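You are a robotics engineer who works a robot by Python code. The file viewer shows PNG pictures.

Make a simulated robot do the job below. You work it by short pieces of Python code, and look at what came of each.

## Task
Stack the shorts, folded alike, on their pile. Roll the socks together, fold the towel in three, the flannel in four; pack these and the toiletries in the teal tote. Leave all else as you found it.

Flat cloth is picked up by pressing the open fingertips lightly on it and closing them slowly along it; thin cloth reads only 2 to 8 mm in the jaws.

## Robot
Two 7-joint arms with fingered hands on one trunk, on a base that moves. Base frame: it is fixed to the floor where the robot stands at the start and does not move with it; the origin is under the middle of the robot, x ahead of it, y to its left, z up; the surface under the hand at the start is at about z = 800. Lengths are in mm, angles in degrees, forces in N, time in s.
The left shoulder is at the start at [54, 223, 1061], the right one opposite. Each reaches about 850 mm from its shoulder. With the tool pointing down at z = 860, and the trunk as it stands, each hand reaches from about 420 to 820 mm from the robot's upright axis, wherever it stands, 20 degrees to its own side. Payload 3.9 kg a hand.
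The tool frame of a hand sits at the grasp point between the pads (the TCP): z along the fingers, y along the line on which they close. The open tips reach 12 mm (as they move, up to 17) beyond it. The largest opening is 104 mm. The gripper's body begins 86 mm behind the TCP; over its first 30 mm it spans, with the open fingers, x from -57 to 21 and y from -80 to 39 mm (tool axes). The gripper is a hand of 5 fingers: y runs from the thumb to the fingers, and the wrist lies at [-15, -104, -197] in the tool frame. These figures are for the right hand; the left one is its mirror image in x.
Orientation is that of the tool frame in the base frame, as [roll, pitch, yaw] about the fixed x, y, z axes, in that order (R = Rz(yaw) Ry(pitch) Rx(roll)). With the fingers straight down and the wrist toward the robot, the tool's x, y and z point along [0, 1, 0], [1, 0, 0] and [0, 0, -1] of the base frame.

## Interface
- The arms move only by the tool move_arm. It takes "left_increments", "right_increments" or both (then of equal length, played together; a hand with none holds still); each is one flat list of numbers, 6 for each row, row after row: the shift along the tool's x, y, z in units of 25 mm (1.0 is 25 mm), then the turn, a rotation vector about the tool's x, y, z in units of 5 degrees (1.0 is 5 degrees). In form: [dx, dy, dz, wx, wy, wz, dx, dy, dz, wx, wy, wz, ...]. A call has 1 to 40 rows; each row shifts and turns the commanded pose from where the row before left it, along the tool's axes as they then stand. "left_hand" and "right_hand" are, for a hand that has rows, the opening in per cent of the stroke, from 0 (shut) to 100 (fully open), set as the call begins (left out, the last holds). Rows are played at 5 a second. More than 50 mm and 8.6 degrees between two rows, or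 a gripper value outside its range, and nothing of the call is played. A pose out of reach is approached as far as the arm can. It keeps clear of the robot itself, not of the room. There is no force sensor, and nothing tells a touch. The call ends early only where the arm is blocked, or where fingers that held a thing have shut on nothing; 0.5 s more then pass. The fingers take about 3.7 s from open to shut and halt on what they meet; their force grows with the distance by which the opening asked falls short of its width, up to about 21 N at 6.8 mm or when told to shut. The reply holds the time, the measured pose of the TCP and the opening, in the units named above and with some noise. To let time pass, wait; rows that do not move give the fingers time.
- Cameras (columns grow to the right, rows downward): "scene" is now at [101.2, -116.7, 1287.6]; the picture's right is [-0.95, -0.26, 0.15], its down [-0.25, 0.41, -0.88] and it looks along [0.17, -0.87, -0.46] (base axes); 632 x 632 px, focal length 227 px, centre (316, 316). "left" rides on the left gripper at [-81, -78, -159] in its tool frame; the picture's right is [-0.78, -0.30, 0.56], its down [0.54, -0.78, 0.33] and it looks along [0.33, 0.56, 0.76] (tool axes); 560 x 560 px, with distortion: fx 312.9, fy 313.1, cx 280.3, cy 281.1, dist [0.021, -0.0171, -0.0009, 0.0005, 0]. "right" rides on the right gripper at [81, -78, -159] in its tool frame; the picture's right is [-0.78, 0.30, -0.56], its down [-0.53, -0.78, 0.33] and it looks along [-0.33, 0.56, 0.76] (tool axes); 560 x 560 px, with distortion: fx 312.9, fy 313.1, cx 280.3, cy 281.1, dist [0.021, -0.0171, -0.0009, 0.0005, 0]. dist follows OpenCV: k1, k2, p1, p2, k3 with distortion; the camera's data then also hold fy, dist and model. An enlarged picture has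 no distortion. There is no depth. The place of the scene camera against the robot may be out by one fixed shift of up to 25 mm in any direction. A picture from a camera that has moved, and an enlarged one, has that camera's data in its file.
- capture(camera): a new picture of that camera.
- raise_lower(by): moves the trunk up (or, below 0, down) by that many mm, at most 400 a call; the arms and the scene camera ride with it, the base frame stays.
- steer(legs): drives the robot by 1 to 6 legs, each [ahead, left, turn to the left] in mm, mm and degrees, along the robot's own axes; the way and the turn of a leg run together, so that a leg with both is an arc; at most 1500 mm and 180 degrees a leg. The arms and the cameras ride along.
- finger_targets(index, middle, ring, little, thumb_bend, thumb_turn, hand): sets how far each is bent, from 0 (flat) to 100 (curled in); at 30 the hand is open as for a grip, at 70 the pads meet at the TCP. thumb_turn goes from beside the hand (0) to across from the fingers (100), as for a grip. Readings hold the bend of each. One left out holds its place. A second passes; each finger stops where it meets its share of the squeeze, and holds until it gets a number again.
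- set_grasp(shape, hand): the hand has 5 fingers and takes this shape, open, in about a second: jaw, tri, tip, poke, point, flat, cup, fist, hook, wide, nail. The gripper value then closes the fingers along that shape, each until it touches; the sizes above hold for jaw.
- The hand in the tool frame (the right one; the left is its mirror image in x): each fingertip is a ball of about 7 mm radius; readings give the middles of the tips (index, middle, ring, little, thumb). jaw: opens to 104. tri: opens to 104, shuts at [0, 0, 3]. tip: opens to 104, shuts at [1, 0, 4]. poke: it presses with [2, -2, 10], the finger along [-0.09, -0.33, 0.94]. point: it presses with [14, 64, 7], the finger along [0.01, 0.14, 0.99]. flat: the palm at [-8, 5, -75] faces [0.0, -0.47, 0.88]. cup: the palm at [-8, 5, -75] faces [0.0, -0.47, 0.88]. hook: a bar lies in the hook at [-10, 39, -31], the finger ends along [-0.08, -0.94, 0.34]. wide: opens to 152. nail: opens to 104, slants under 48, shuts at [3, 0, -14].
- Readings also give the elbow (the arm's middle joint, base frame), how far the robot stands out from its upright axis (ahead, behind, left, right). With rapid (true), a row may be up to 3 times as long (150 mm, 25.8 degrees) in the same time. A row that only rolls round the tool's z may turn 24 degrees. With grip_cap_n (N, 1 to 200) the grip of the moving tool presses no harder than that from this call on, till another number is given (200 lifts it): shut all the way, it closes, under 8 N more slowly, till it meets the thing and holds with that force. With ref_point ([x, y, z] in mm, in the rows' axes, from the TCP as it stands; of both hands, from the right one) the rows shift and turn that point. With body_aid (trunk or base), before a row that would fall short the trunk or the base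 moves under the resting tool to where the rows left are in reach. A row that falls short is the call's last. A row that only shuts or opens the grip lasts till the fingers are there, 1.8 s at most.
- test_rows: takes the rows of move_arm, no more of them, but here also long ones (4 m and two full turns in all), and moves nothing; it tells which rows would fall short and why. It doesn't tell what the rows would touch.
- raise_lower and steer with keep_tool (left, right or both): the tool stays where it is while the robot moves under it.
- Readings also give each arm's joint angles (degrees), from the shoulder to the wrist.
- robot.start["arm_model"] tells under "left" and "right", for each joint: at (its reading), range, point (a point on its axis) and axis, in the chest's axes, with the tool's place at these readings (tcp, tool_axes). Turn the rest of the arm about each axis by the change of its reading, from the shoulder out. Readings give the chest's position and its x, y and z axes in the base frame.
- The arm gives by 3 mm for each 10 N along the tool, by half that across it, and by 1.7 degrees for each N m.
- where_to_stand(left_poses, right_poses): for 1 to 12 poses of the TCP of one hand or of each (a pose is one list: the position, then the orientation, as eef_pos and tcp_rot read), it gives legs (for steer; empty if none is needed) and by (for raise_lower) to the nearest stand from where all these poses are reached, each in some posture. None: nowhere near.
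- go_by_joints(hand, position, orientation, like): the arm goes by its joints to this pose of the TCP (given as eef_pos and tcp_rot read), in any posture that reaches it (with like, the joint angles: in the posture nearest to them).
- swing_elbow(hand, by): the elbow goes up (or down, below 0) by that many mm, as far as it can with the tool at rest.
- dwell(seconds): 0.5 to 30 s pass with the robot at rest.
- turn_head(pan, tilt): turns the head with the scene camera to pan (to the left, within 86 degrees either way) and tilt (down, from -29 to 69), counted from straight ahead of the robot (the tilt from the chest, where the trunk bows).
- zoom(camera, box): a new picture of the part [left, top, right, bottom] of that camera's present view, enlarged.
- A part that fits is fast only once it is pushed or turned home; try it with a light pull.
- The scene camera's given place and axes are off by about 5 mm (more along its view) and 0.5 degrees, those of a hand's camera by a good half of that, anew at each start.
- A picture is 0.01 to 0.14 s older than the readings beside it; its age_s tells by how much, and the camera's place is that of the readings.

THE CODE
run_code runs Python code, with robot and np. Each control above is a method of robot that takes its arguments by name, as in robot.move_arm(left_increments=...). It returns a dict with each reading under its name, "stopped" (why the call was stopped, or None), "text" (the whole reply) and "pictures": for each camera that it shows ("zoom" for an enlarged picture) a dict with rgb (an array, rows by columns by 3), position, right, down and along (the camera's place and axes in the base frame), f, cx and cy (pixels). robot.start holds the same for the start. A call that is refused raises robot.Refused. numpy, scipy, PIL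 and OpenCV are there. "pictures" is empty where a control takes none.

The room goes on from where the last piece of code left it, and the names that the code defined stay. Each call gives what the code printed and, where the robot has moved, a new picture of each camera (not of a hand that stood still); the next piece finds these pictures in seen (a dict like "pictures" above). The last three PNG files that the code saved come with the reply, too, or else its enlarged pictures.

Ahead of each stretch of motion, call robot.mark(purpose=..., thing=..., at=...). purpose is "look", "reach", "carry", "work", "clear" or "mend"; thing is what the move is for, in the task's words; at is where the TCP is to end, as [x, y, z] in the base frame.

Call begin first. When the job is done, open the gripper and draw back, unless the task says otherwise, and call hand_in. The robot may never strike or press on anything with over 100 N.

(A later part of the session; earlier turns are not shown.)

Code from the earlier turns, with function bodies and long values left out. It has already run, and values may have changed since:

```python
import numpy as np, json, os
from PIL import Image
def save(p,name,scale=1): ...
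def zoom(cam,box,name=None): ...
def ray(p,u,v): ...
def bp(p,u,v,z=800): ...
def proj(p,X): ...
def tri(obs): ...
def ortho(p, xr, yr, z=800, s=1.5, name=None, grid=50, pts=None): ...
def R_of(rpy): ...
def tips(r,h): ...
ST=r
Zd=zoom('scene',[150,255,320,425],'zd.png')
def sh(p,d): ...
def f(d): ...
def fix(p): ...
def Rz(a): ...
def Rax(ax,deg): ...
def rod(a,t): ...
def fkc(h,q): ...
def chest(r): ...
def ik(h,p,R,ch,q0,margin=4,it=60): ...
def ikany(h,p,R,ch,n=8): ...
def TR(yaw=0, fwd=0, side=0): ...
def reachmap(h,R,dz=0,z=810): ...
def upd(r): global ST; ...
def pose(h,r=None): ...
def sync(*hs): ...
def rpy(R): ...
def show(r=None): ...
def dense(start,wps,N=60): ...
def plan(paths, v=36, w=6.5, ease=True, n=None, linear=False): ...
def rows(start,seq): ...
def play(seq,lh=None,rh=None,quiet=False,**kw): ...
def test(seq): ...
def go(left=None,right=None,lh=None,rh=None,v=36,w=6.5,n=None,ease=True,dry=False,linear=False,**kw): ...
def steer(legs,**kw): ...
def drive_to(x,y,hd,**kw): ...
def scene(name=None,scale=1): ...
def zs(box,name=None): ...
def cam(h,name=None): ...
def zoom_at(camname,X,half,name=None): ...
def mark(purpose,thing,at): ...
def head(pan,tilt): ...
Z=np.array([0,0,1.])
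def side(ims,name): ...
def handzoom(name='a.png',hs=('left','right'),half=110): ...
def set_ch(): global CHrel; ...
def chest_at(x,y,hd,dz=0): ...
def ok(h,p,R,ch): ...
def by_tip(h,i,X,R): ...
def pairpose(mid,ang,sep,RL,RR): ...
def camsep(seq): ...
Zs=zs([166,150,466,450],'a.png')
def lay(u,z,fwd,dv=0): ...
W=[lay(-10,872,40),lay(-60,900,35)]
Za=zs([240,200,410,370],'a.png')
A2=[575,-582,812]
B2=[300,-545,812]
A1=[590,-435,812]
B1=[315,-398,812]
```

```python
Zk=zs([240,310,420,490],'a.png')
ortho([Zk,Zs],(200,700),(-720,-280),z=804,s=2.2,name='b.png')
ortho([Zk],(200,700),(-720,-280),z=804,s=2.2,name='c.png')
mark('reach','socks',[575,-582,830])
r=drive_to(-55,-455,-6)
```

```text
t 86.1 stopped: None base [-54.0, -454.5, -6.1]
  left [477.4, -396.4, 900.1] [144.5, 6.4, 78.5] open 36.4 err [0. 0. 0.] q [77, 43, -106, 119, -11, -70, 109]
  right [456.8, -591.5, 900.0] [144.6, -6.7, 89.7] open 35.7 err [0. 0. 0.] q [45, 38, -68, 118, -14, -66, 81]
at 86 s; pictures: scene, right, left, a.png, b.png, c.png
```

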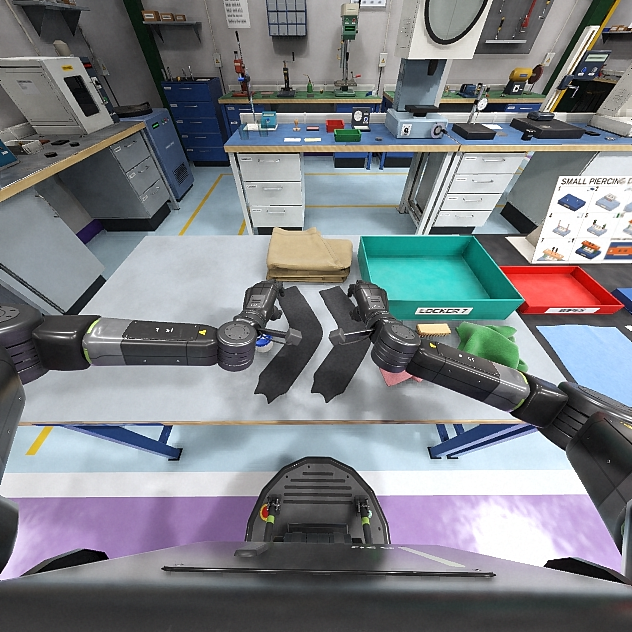

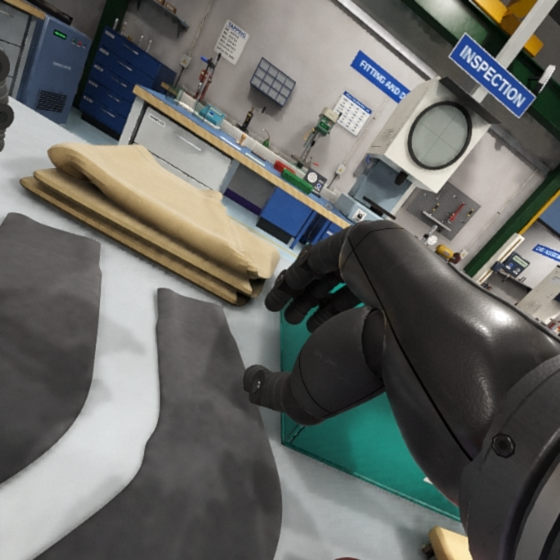

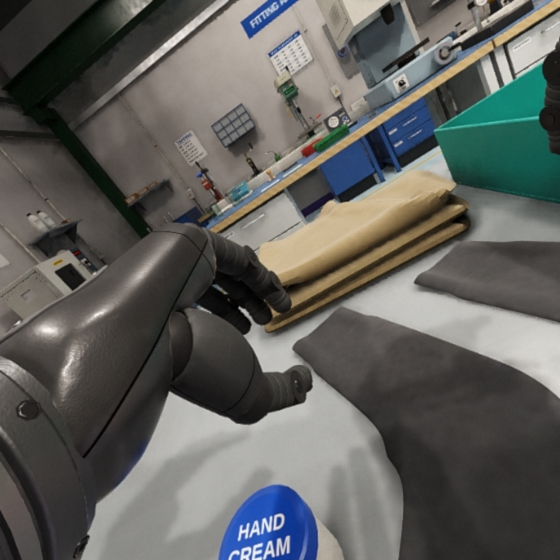

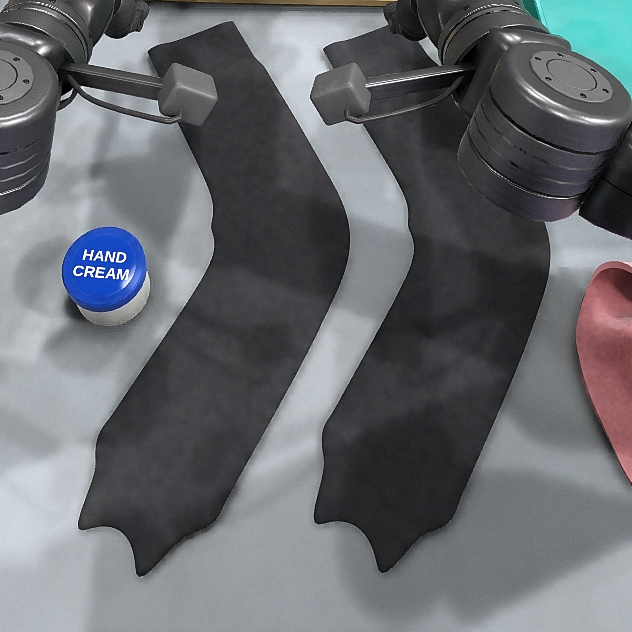

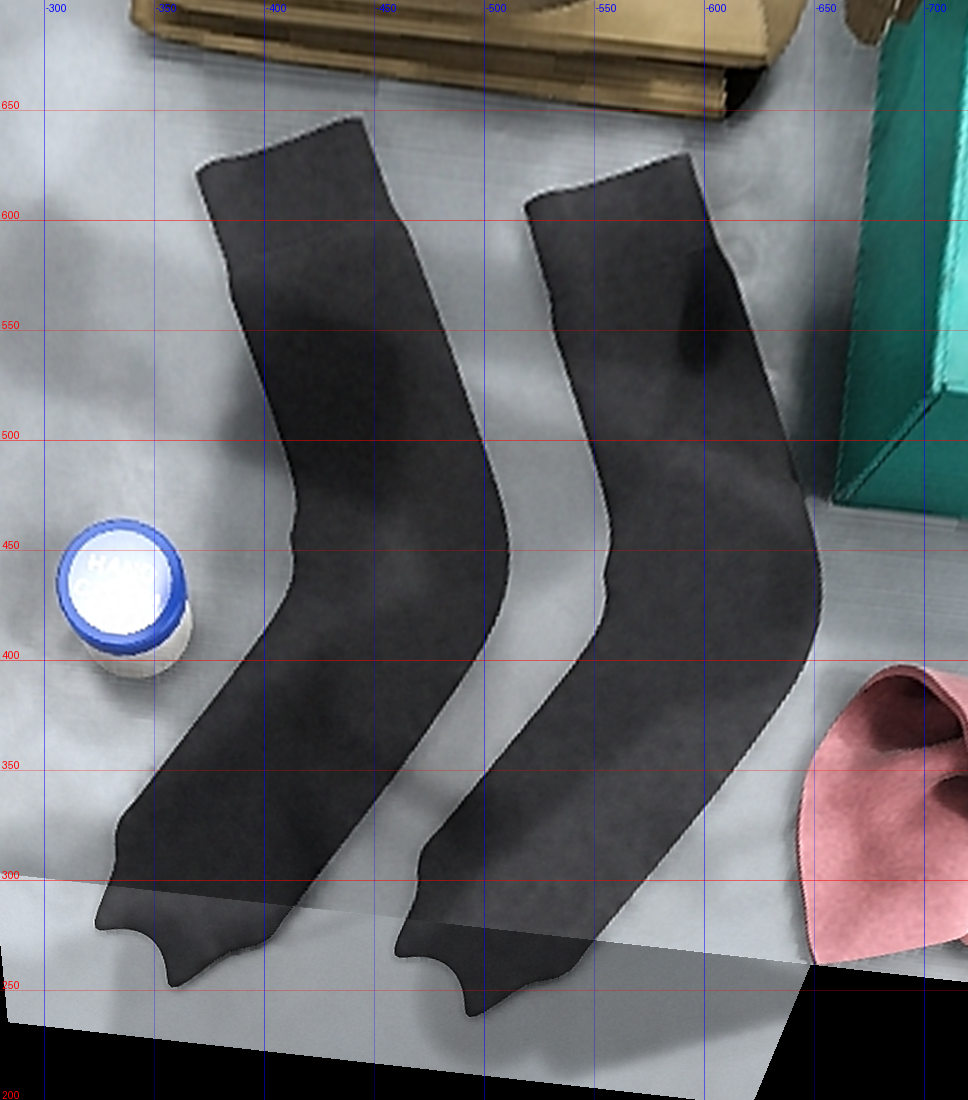

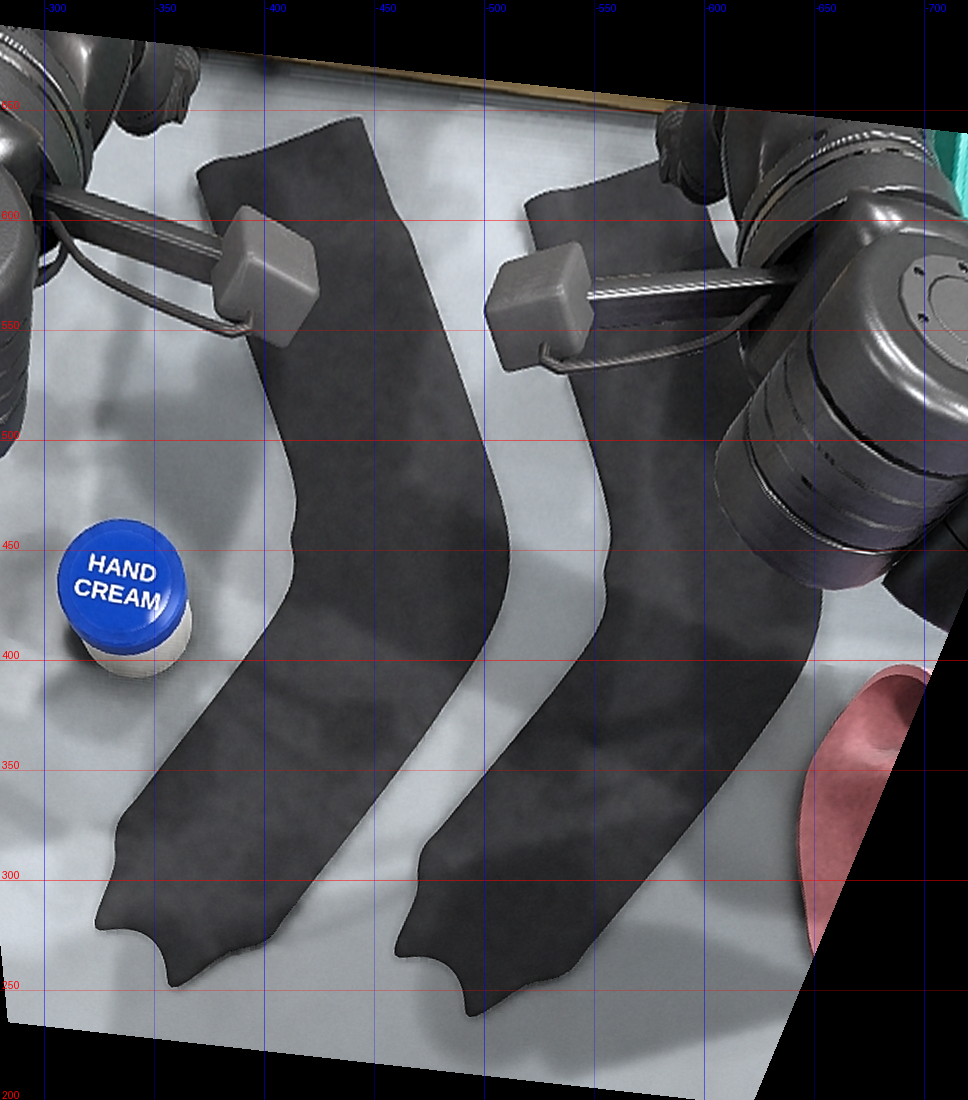

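```python
A2=np.array([576,-570,0.]);B2=np.array([298,-512,0.]);A1=np.array([591,-422,0.]);B1=np.array([311,-375,0.])
RA=TR(19,0.5);RB=TR(-37,0.5)
pl=[([370,-440,895],TR(-25,18,-3)),(B2+[5,5,850],TR(-36,3)),(B2+817*Z,RB)]
pr=[([540,-585,895],TR(8,18,3)),(A2+[-3,0,850],TR(18,3)),(A2+817*Z,RA)]
seq=plan({'left':pl,'right':pr},v=26)
t=test(seq)
if 'every row' in t['text']:
    mark('reach','socks',A2+812*Z)
    r=play(seq,lh=44,rh=44)
    handzoom()
```

```text
TEST 12 every row is in reach
left fingertips at the last pose, as now bent (base frame): [[314.0, -533.0, 813.0], [324.0, -519.0, 813.0], [334.0, -506.0, 817.0], [345.0, -495.0, 829.0], [277.0, -497.0, 814.0]]
right fingertips at the last pose, as now bent (base frame): [[598.0, -556.0, 813.0], [603.0, -573.0, 813.0], [609.0, -589.0, 817.0], [615.0, -602.0, 829.0], [551.0, -579.0, 814.0]]
t 89.0 stopped: None base [-54.0, -454.5, -6.1]
  left [297.9, -511.8, 817.1] [179.6, 0.2, 53.0] open 44.8 err [-0.1  0.2  0.1] q [82, 22, -112, 121, 28, -67, 87]
  right [575.8, -569.6, 816.8] [179.4, 0.0, 109.2] open 45.8 err [-0.2  0.4 -0.2] q [70, 18, -78, 62, 54, -49, 24]
at 89 s; pictures: scene, right, left, a.png
```

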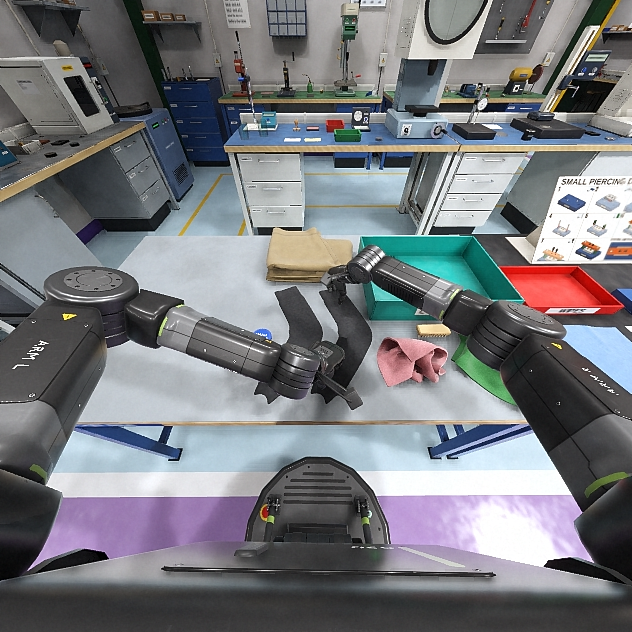

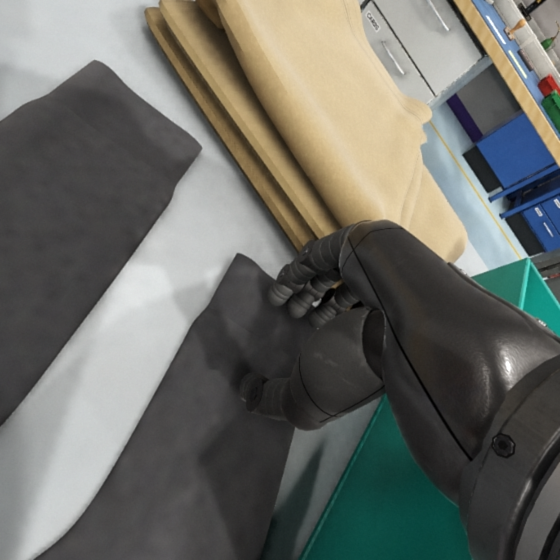

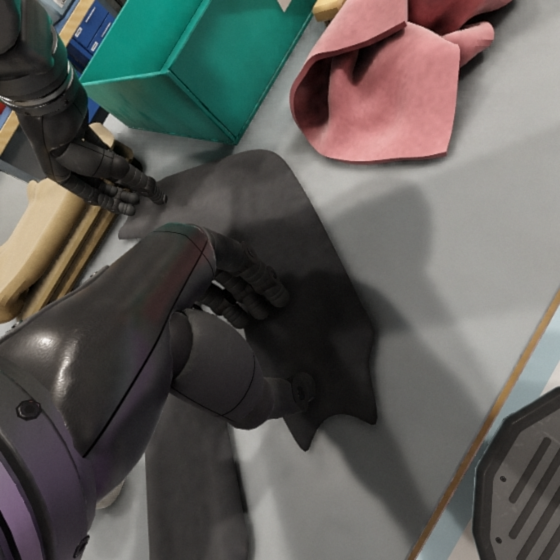

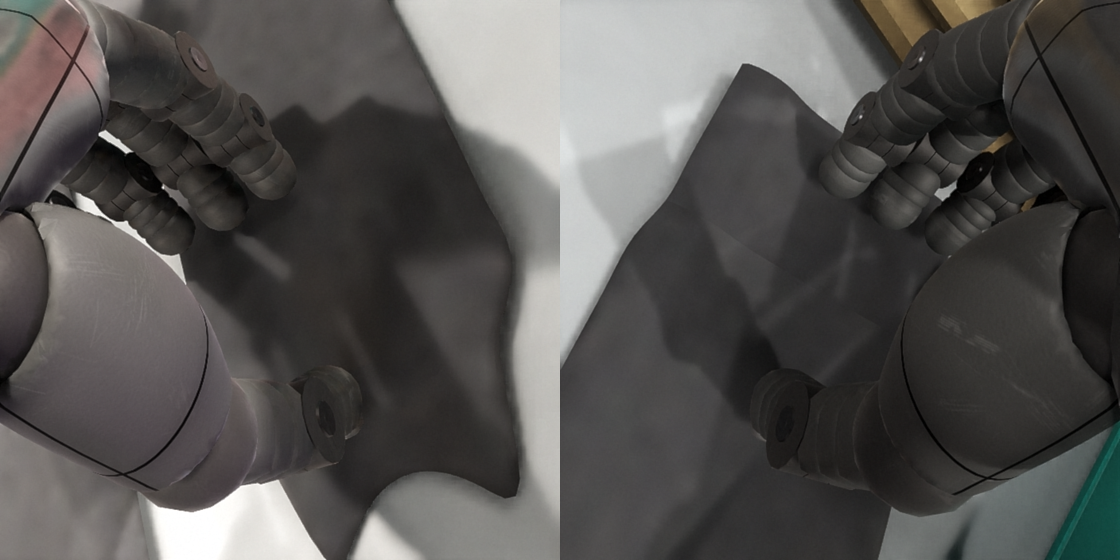

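```python
r=go([(B2+811*Z,RB)],[(A2+811*Z,RA)],v=6)
r=go([(B2+811.5*Z,RB)],[(A2+811.5*Z,RA)],n=8,lh=0,rh=0)
for h in ('left','right'): print(r[h+'_fingertips'],r[h+'_bend'])
mark('carry','socks',A1+820*Z)
r=go([(B2+[0,5,845],RB),(B2+[4,35,875],RB)],[(A2+[0,5,845],RA),(A2+[4,35,875],RA)],v=16)
def gam(name,g=0.6):
    a=np.asarray(Image.open(name).convert('RGB'))/255.;Image.fromarray((a**g*255).astype(np.uint8)).save(name)
Zk=zs([230,250,410,430],'a.png');gam('a.png')
```

```text
t 89.9 stopped: None base [-53.9, -454.5, -6.1]
  left [298.1, -513.0, 813.4] [179.4, 0.1, 53.0] open 45.1 err [ 0.1 -1.   2.4] q [81, 22, -112, 120, 28, -67, 87]
  right [576.2, -569.7, 813.6] [179.3, 0.0, 109.1] open 46.2 err [0.2 0.3 2.6] q [70, 17, -78, 62, 54, -49, 24]
t 93.8 stopped: None base [-53.9, -454.5, -6.1]
  left [298.4, -513.4, 814.2] [179.3, 0.2, 53.0] open 0.0 err [ 0.4 -1.4  2.7] q [81, 22, -112, 120, 28, -67, 87]
  right [576.2, -569.4, 813.4] [179.3, -0.1, 109.2] open 0.0 err [0.2 0.6 1.9] q [70, 17, -78, 62, 54, -48, 24]
[[-5.6, 4.8, 5.2], [11.2, 1.7, 2.9], [26.5, 0.1, 1.0], [43.3, 1.9, -12.0], [-0.1, -6.7, 3.9]] [67.0, 71.0, 72.0, 72.0, 70.0, 100.0]
[[6.2, 0.9, 3.8], [-12.1, 0.5, 2.2], [-28.5, 0.2, 0.7], [-42.7, 1.4, -12.4], [-1.4, -11.2, 2.7]] [70.0, 72.0, 72.0, 72.0, 68.0, 100.0]
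t 96.3 stopped: None base [-53.9, -454.5, -6.1]
  left [302.1, -478.0, 875.4] [179.4, 0.2, 53.0] open 0.0 err [ 0.1 -1.   0.4] q [90, 30, -108, 130, 37, -68, 84]
  right [580.0, -535.0, 874.9] [179.4, 0.0, 109.2] open 0.0 err [ 0.   0.  -0.1] q [75, 15, -77, 64, 55, -56, 28]
at 96 s; pictures: scene, right, left, a.png
```

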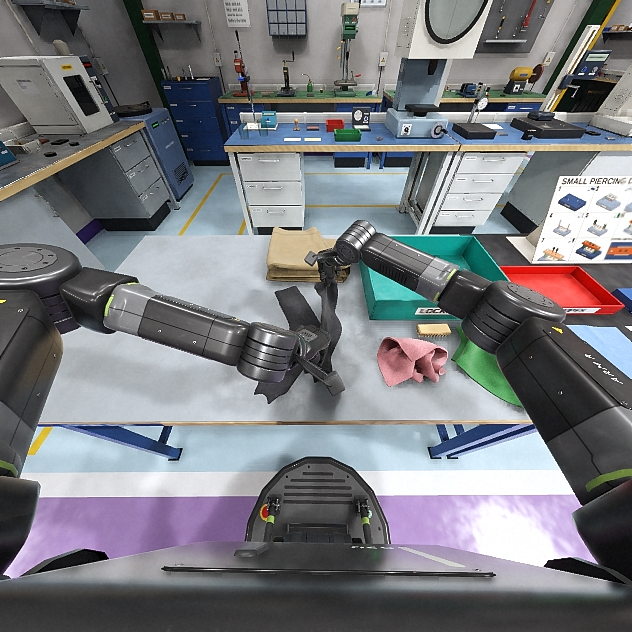

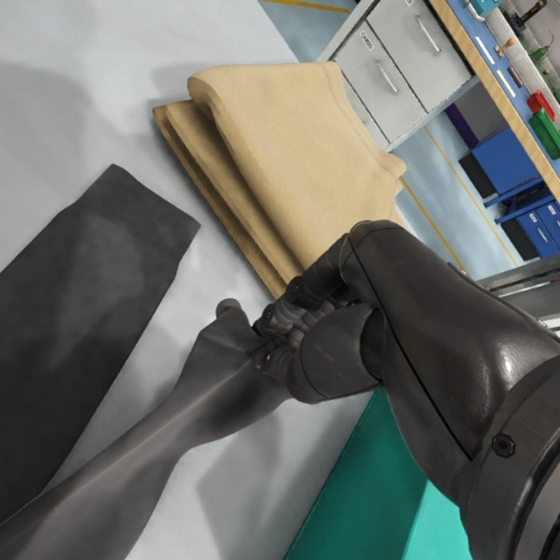

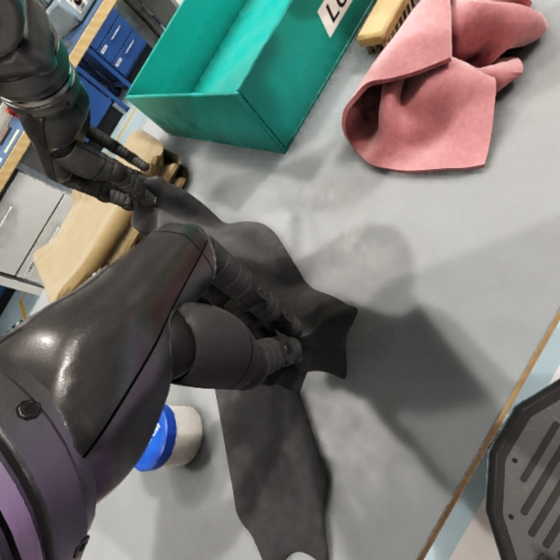

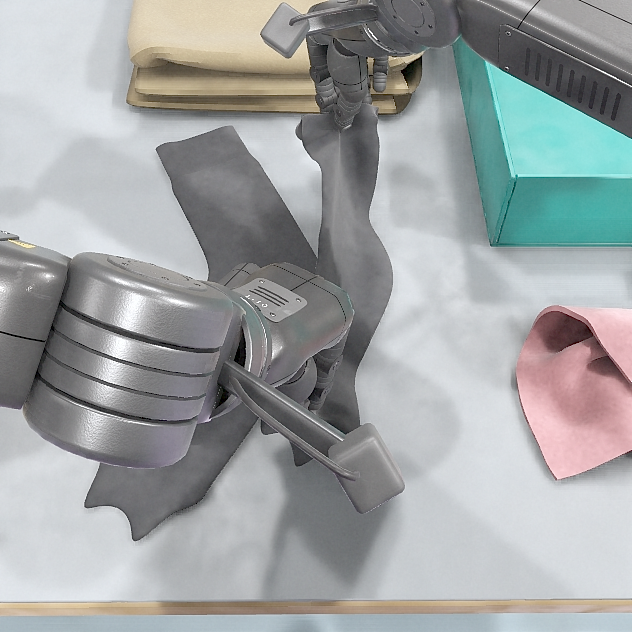

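```python
Bt=np.array([333,-391,0.]);At=np.array([565,-431,0.])
pl=[([316,-440,872],RB),(Bt+[-6,-18,845],RB),(Bt+822*Z,RB)]
pr=[([576,-488,872],RA),(At+[4,-20,845],RA),(At+822*Z,RA)]
r=go(pl,pr,v=14)
Zk=zs([230,250,410,430],'a.png');gam('a.png')
```

```text
t 99.0 stopped: None base [-53.9, -454.5, -6.1]
  left [332.9, -391.8, 821.9] [179.4, 0.3, 53.0] open 0.0 err [-0.1 -0.8 -0.1] q [85, 46, -114, 127, 28, -54, 75]
  right [564.6, -430.6, 822.0] [179.4, 0.1, 109.2] open 0.0 err [-0.4  0.4 -0. ] q [72, 1, -82, 55, 47, -52, 37]
at 99 s; pictures: scene, right, left, a.png
```

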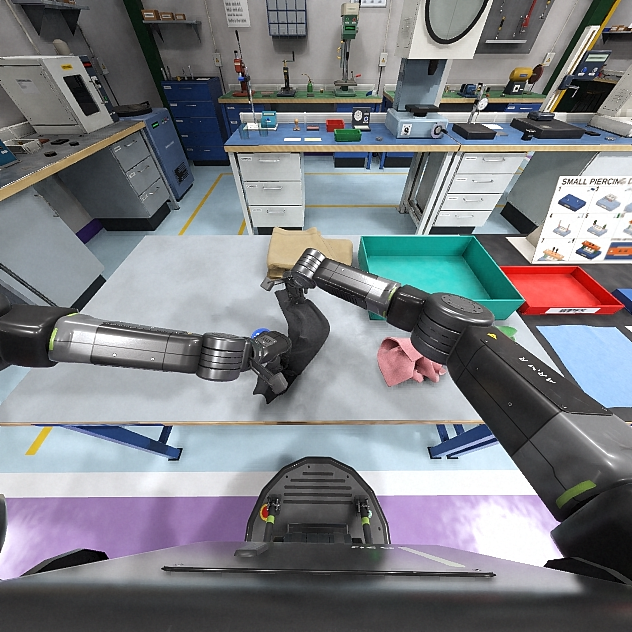

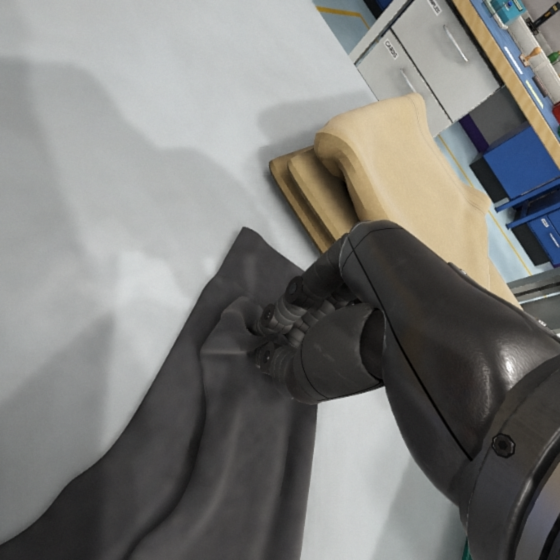

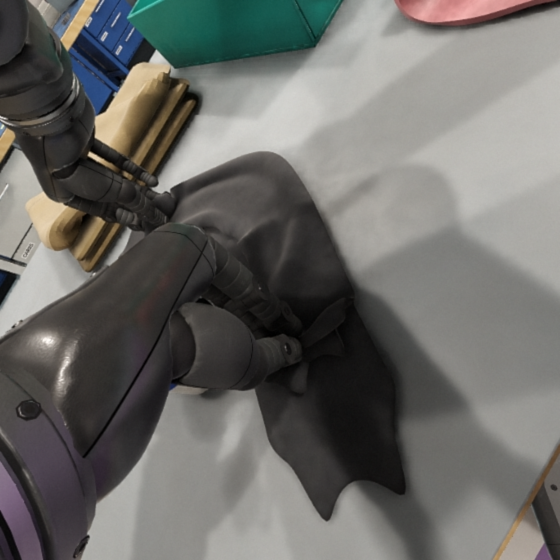

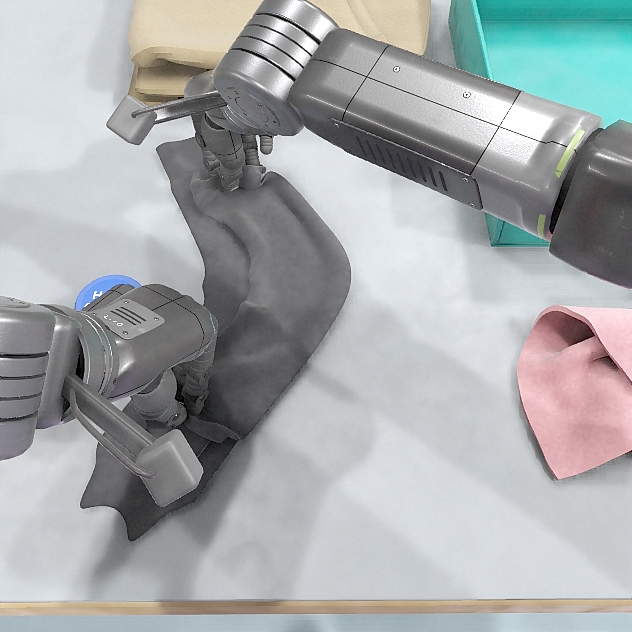

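```python
dF=Rz(-37)@np.array([1.,0,0]);dL=Rz(19)@np.array([1.,0,0])
Bt=np.array([331,-382,0.]);At=np.array([570,-423,0.])
r=go([(Bt+816*Z,RB)],[(At+816*Z,RA)],v=6)
mark('clear','socks',At+25*dL+850*Z)
r=go([(Bt-24*dF+816*Z,RB)],[(At+24*dL+816*Z,RA)],n=8,ease=False,lh=46,rh=46)
r=go([(Bt-34*dF+850*Z,RB)],[(At+30*dL+850*Z,RA)],v=14)
Zk=zs([230,250,410,430],'a.png');gam('a.png')
handzoom('b.png',half=170);gam('b.png')
```

```text
t 100.4 stopped: None base [-53.9, -454.5, -6.1]
  left [331.1, -382.7, 816.3] [179.3, 0.2, 53.0] open 0.0 err [ 0.1 -0.7  0.3] q [85, 47, -116, 128, 26, -52, 75]
  right [569.9, -423.4, 816.9] [179.4, 0.1, 109.1] open 0.0 err [-0.1 -0.4  0.9] q [72, -2, -83, 50, 48, -50, 36]
t 103.0 stopped: None base [-53.9, -454.5, -6.1]
  left [311.7, -367.8, 816.1] [179.3, 0.2, 53.0] open 48.3 err [-0.1 -0.2  0.1] q [84, 51, -117, 132, 23, -54, 76]
  right [592.3, -414.8, 816.1] [179.6, 0.0, 109.1] open 26.2 err [-0.4  0.4  0.1] q [73, -8, -81, 37, 53, -47, 28]
t 105.0 stopped: None base [-53.9, -454.5, -6.1]
  left [303.8, -362.0, 849.6] [179.4, 0.2, 53.0] open 48.3 err [-0.  -0.5 -0.4] q [89, 54, -116, 137, 29, -56, 73]
  right [598.2, -412.5, 849.5] [179.5, 0.1, 109.1] open 46.5 err [-0.2  0.7 -0.5] q [78, -8, -84, 38, 58, -49, 29]
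at 105 s; pictures: scene, right, left, a.png, b.png
```

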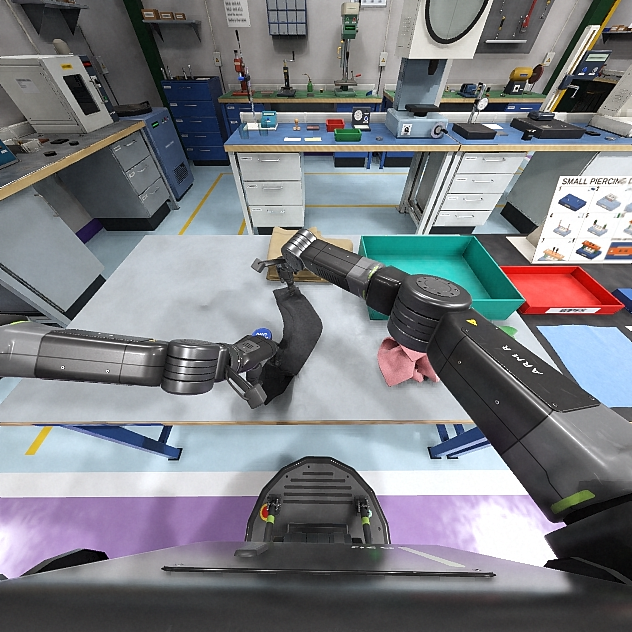

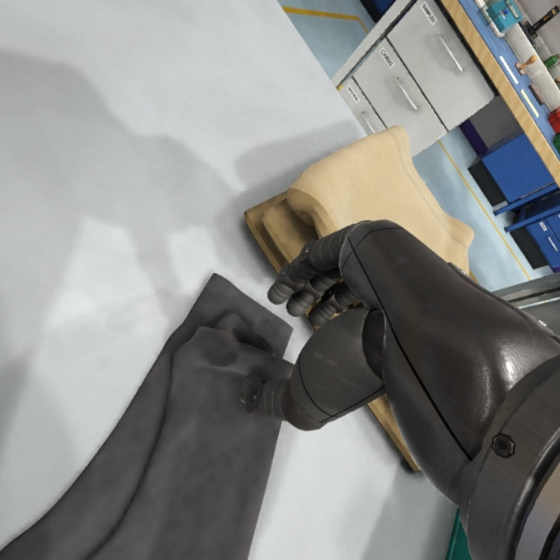

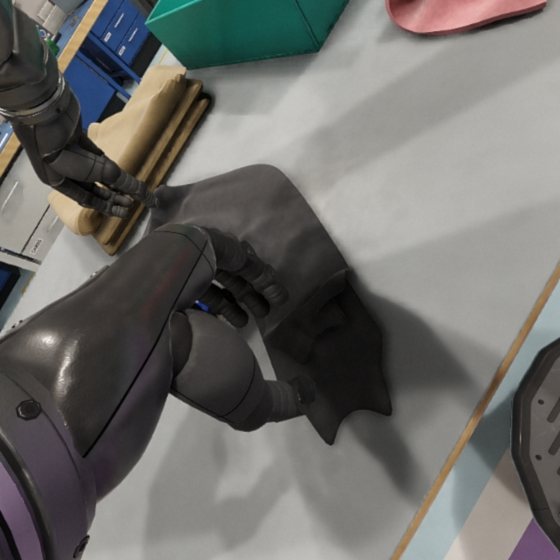

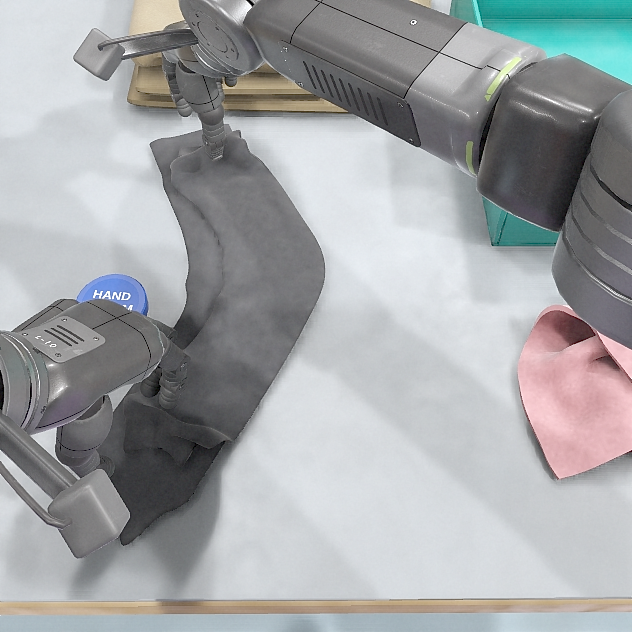

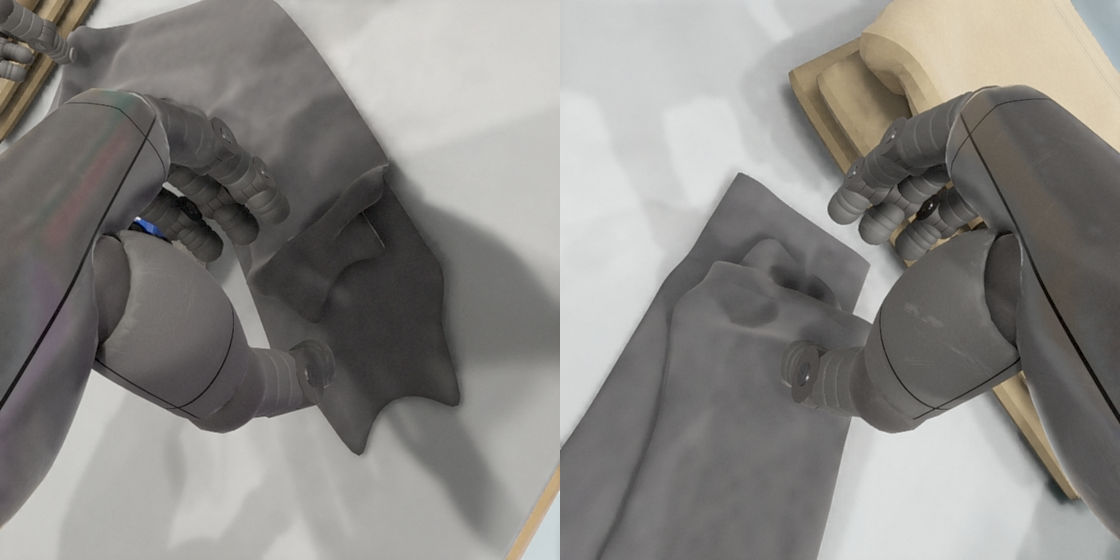

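```python
ortho(Zk,(200,700),(-620,-280),z=806,s=2.2,name='a.png');gam('a.png')
def tiltrange(h,p,yaw,ch,adv=0.45):
    res=[]
    for t in (50,35,20,0,-20,-40,-55,-70,-85,-100):
        P=np.array(p)+Rz(yaw)@np.array([adv*(20-t),0,0])
        res.append('#' if ok(h,P,TR(yaw,t),ch) else '.')
    return ''.join(res)
for b in ((-54,-454,-6),(0,-560,-6),(-20,-560,15),(-30,-650,20),(20,-350,-30)):
    ch=chest_at(*b)
    for h in ('left','right'):
        print(b,h,[tiltrange(h,p,y,ch) for p,y in (([315,-372,830],-37),([380,-420,830],-37),([440,-450,830],-10),([520,-440,830],19))])
```

```text
(-54, -454, -6) left ['#########.', '#######...', '######....', '######....']
(-54, -454, -6) right ['...######.', '########..', '######....', '#####.....']
(0, -560, -6) left ['##..######', '#########.', '########..', '#######...']
(0, -560, -6) right ['.....#####', '....####..', '######....', '####......']
(-20, -560, 15) left ['########..', '#######...', '######....', '#####.....']
(-20, -560, 15) right ['...#######', '..########', '#######...', '#####.....']
(-30, -650, 20) left ['########..', '#######...', '######....', '#####.....']
(-30, -650, 20) right ['....######', '...######.', '######....', '#####.....']
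(20, -350, -30) left ['#...######', '#########.', '########..', '########..']
(20, -350, -30) right ['##.######.', '########..', '######....', '#####.....']
at 105 s; pictures: a.png
```

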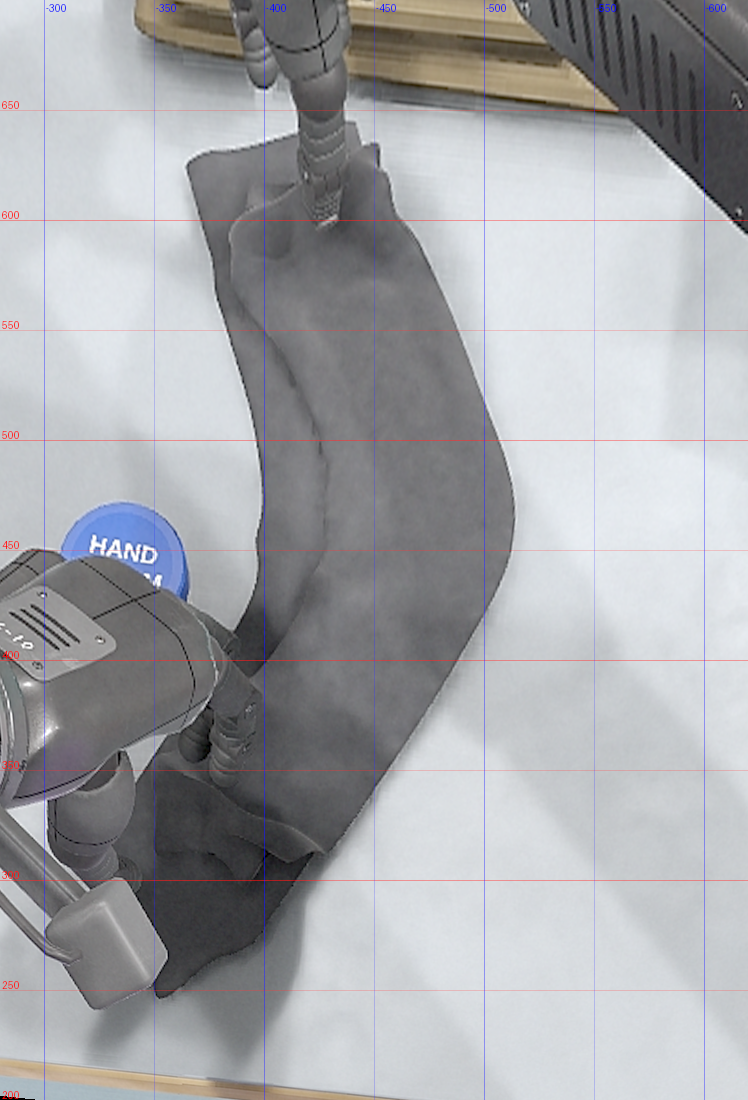

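```python
C0=np.array([312,-373,0.]);RC=TR(-37,1.5)
mark('reach','socks',C0+813*Z)
pl=[(C0+[-5,6,850],RC),(C0+[-2,2,846],RC),(C0+813*Z,RC)]
pr=[([560,-500,925],TR(30,3)),([420,-640,960],TR(45,5)),([300,-725,925],TR(60,5))]
seq=plan({'left':pl,'right':pr},v=34)
t=test(seq)
if 'every row' in t['text']:
    r=play(seq,lh=63)
    handzoom('b.png',hs=('left',),half=150);gam('b.png')
```

```text
TEST 16 every row is in reach
left fingertips at the last pose, as now bent (base frame): [[333.0, -397.0, 810.0], [343.0, -384.0, 810.0], [353.0, -370.0, 814.0], [364.0, -359.0, 826.0], [286.0, -355.0, 809.0]]
right fingertips at the last pose, as now bent (base frame): [[310.0, -696.0, 924.0], [325.0, -704.0, 924.0], [339.0, -712.0, 928.0], [353.0, -719.0, 940.0], [284.0, -753.0, 919.0]]
t 109.4 stopped: None base [-53.9, -454.5, -6.1]
  left [311.1, -375.4, 814.5] [178.4, -0.2, 53.0] open 68.9 err [-0.9 -2.4  1.5] q [83, 50, -116, 131, 21, -54, 77]
  right [300.2, -726.0, 924.6] [174.9, -0.2, 150.1] open 46.5 err [ 0.2 -1.  -0.4] q [67, 77, -72, 119, 104, -49, -34]
at 110 s; pictures: scene, right, left, b.png
```

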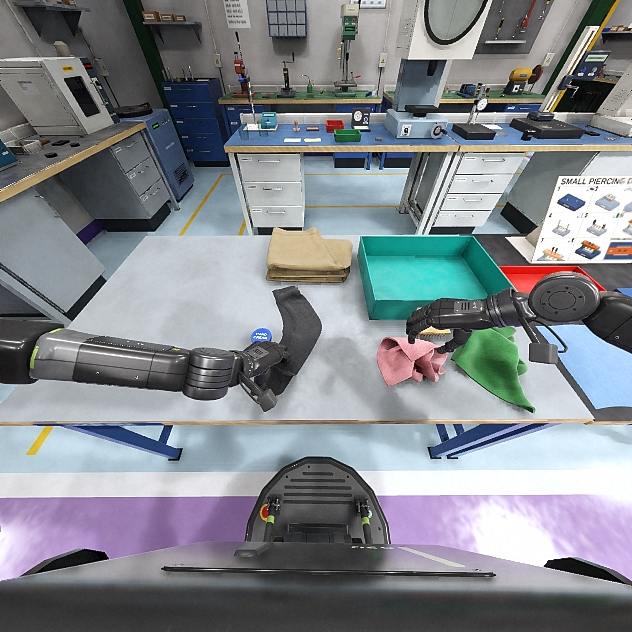

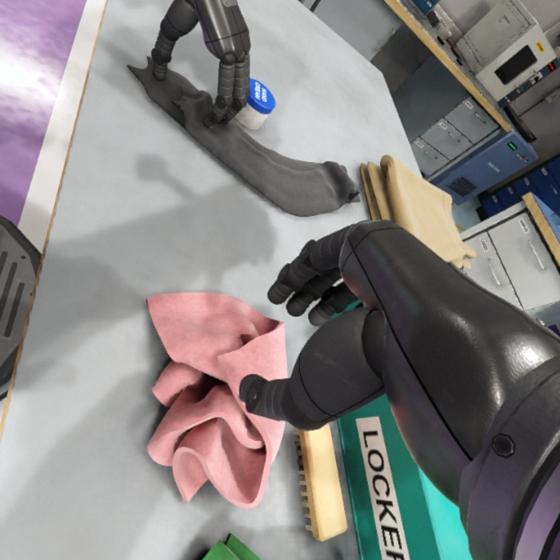

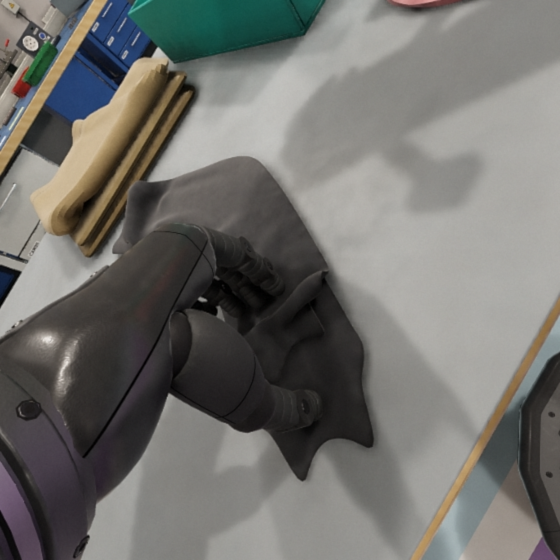

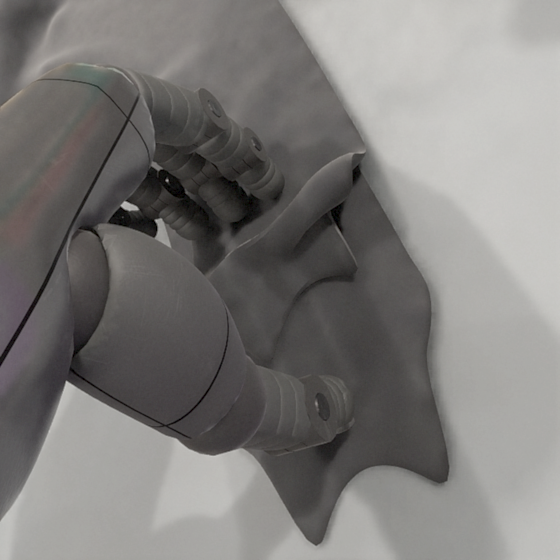

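```python
r=go([(C0+812*Z,RC)],n=12,lh=0)
print(r['left_fingertips'],r['left_bend'])
def sideview(X,name='a.png',half=75):
    z=zoom_at('right',X,half,name);gam(name);return z
zr=sideview(C0+830*Z)
handzoom('b.png',hs=('left',),half=150);gam('b.png')
pl=[(C0+8*dF+826*Z,TR(-37,-20)),(C0+25*dF+838*Z,TR(-37,-55)),(C0+42*dF+836*Z,TR(-37,-85))]
seq=plan({'left':pl},v=14,w=6)
t=test(seq)
```

```text
t 114.6 stopped: None base [-53.9, -454.5, -6.1]
  left [311.2, -376.0, 815.6] [178.4, -0.2, 53.0] open 0.0 err [-0.8 -3.   3.6] q [83, 50, -116, 131, 22, -54, 77]
  right [300.0, -725.8, 924.8] [174.9, -0.2, 150.1] open 46.5 err [ 0.  -0.8 -0.2] q [67, 77, -72, 119, 104, -49, -34]
[[-6.4, 5.6, 4.9], [11.7, 5.2, 5.2], [28.4, 0.3, 0.6], [43.5, 1.6, -12.3], [0.0, -11.0, 4.7]] [67.0, 70.0, 72.0, 72.0, 70.0, 100.0]
TEST 16 every row is in reach
left fingertips at the last pose, as now bent (base frame): [[338.0, -401.0, 829.0], [348.0, -387.0, 830.0], [361.0, -376.0, 836.0], [381.0, -372.0, 836.0], [341.0, -396.0, 846.0]]
at 115 s; pictures: scene, left, a.png, b.png
```

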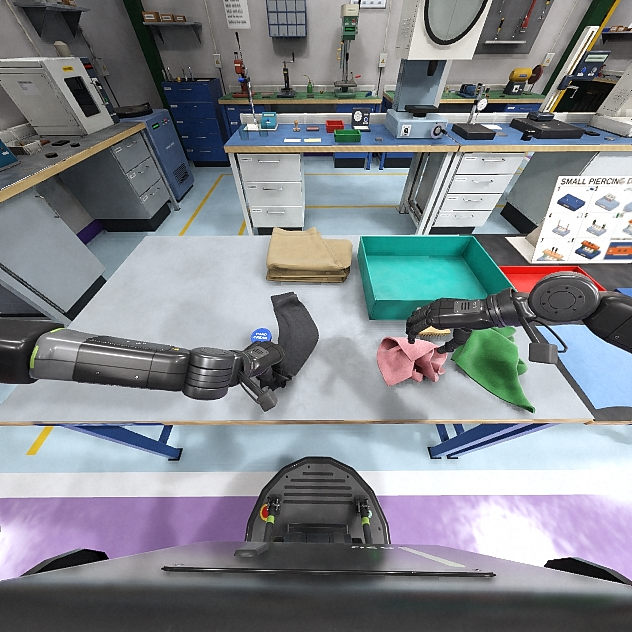

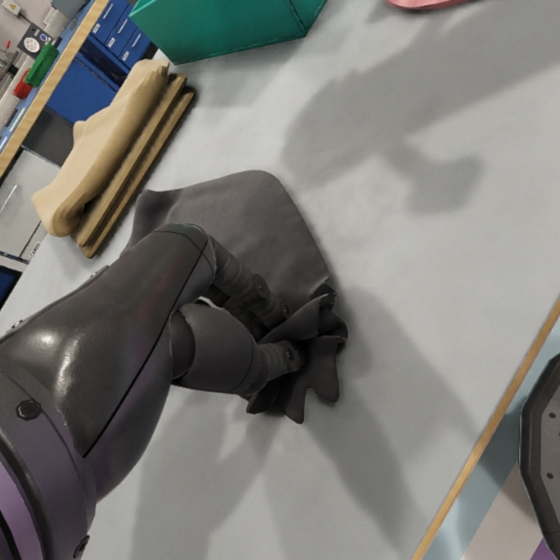

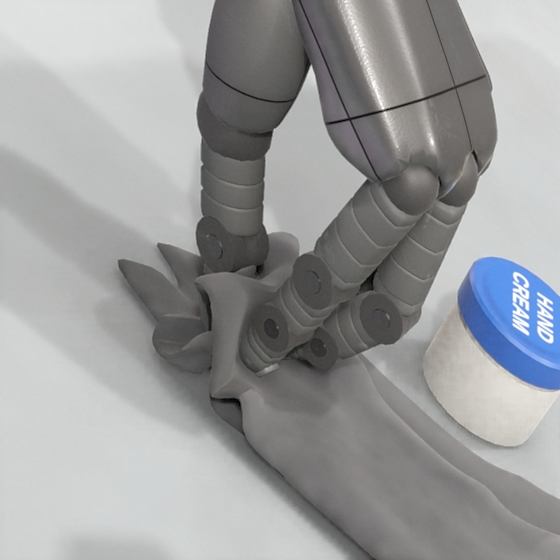

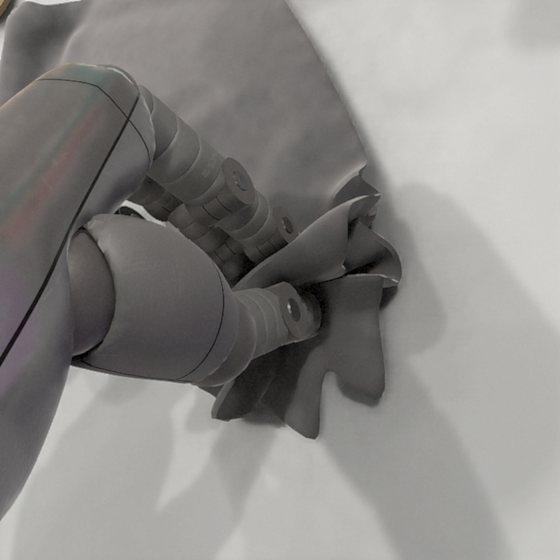

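```python
R7=cam('right')
print('jar',tri([(R7,261,96),(Zs,218,497),(Zd,481,325)]))
nF=Rz(-37)@np.array([0,1.,0])
mark('work','socks',C0+42*dF+835*Z)
pl=[(C0+6*dF-3*nF+828*Z,TR(-37,-15)),(C0+22*dF-9*nF+838*Z,TR(-37,-42)),(C0+42*dF-12*nF+836*Z,TR(-37,-64))]
r=go(pl,v=12,w=5.5)
zr=sideview(C0+30*dF+825*Z)
handzoom('b.png',hs=('left',),half=150);gam('b.png')
```

```text
jar (array([ 413. , -344.5,  845.4]), array([3.6, 4. , 2.4]))
t 117.9 stopped: None base [-53.9, -454.5, -6.1]
  left [337.2, -410.7, 835.6] [-116.1, 0.1, 53.0] open 0.0 err [-1.1 -2.8 -0.4] q [90, 9, -115, 69, 109, -89, 26]
  right [301.0, -726.2, 924.5] [174.9, -0.2, 150.1] open 46.5 err [ 1.  -1.2 -0.5] q [67, 77, -72, 119, 104, -49, -33]
at 118 s; pictures: scene, left, a.png, b.png
```

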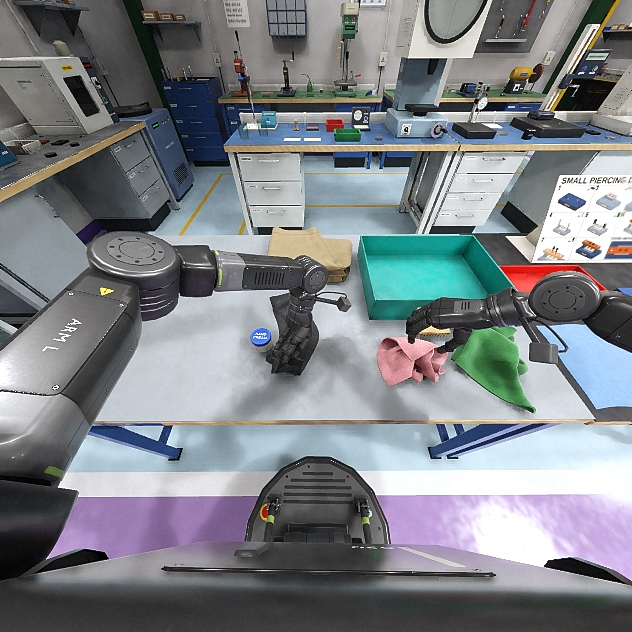

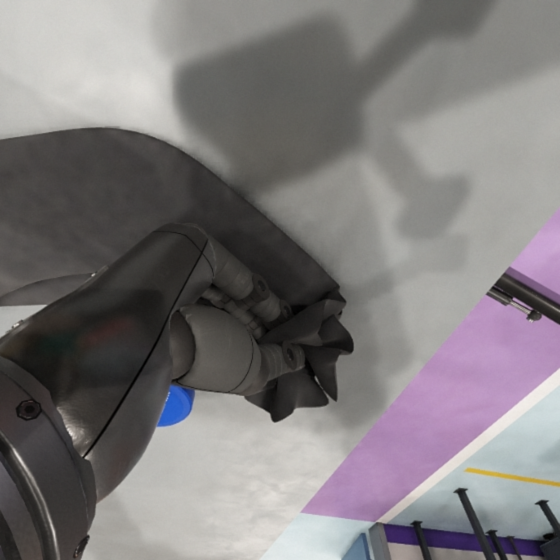

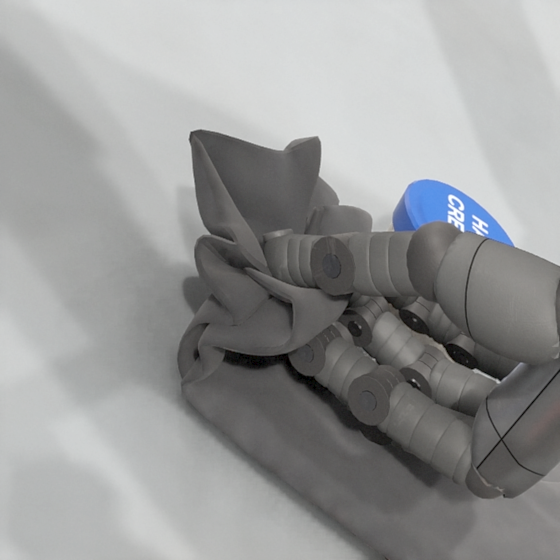

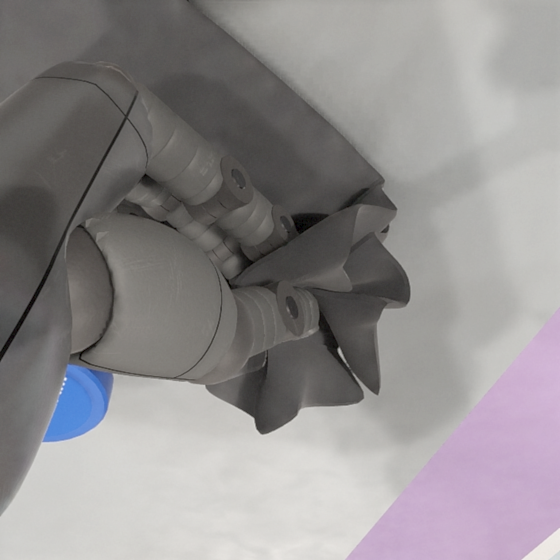

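```python
P=C0+55*dF-12*nF
r=go([(P+832*Z,TR(-37,-62))],v=8)
r=go([(P+3*dF+836*Z,TR(-37,-60))],n=4,lh=22)
r=go([(P+28*dF+842*Z,TR(-37,-50)),(P+30*dF+885*Z,TR(-37,-20))],v=14,lh=60)
zr=sideview(C0+45*dF+815*Z)
handzoom('b.png',hs=('left',),half=220);gam('b.png')
Zk=zs([240,280,360,400],'c.png');gam('c.png')
```

```text
t 119.8 stopped: None base [-53.9, -454.5, -6.1]
  left [347.9, -416.8, 831.8] [-117.7, 0.1, 52.9] open 0.0 err [-0.8 -1.1 -0.2] q [89, 8, -114, 66, 108, -88, 24]
  right [301.0, -726.2, 924.3] [174.9, -0.2, 150.1] open 46.5 err [ 1.  -1.2 -0.7] q [67, 77, -72, 119, 104, -49, -33]
t 121.2 stopped: None base [-54.0, -454.5, -6.1]
  left [350.5, -418.1, 837.2] [-120.0, 0.0, 53.0] open 25.5 err [-0.6 -0.6  1.2] q [90, 9, -114, 69, 108, -87, 25]
  right [300.7, -726.2, 924.4] [174.9, -0.2, 150.1] open 46.5 err [ 0.7 -1.2 -0.6] q [67, 77, -72, 119, 104, -49, -33]
t 123.6 stopped: None base [-53.9, -454.5, -6.1]
  left [371.8, -434.8, 884.8] [-160.1, 0.1, 53.0] open 63.0 err [-0.9 -1.1 -0.2] q [102, 28, -114, 107, 79, -58, 52]
  right [301.0, -726.5, 924.4] [174.9, -0.2, 150.1] open 46.5 err [ 1.  -1.5 -0.6] q [67, 77, -72, 119, 104, -49, -34]
at 124 s; pictures: scene, left, a.png, b.png, c.png
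```

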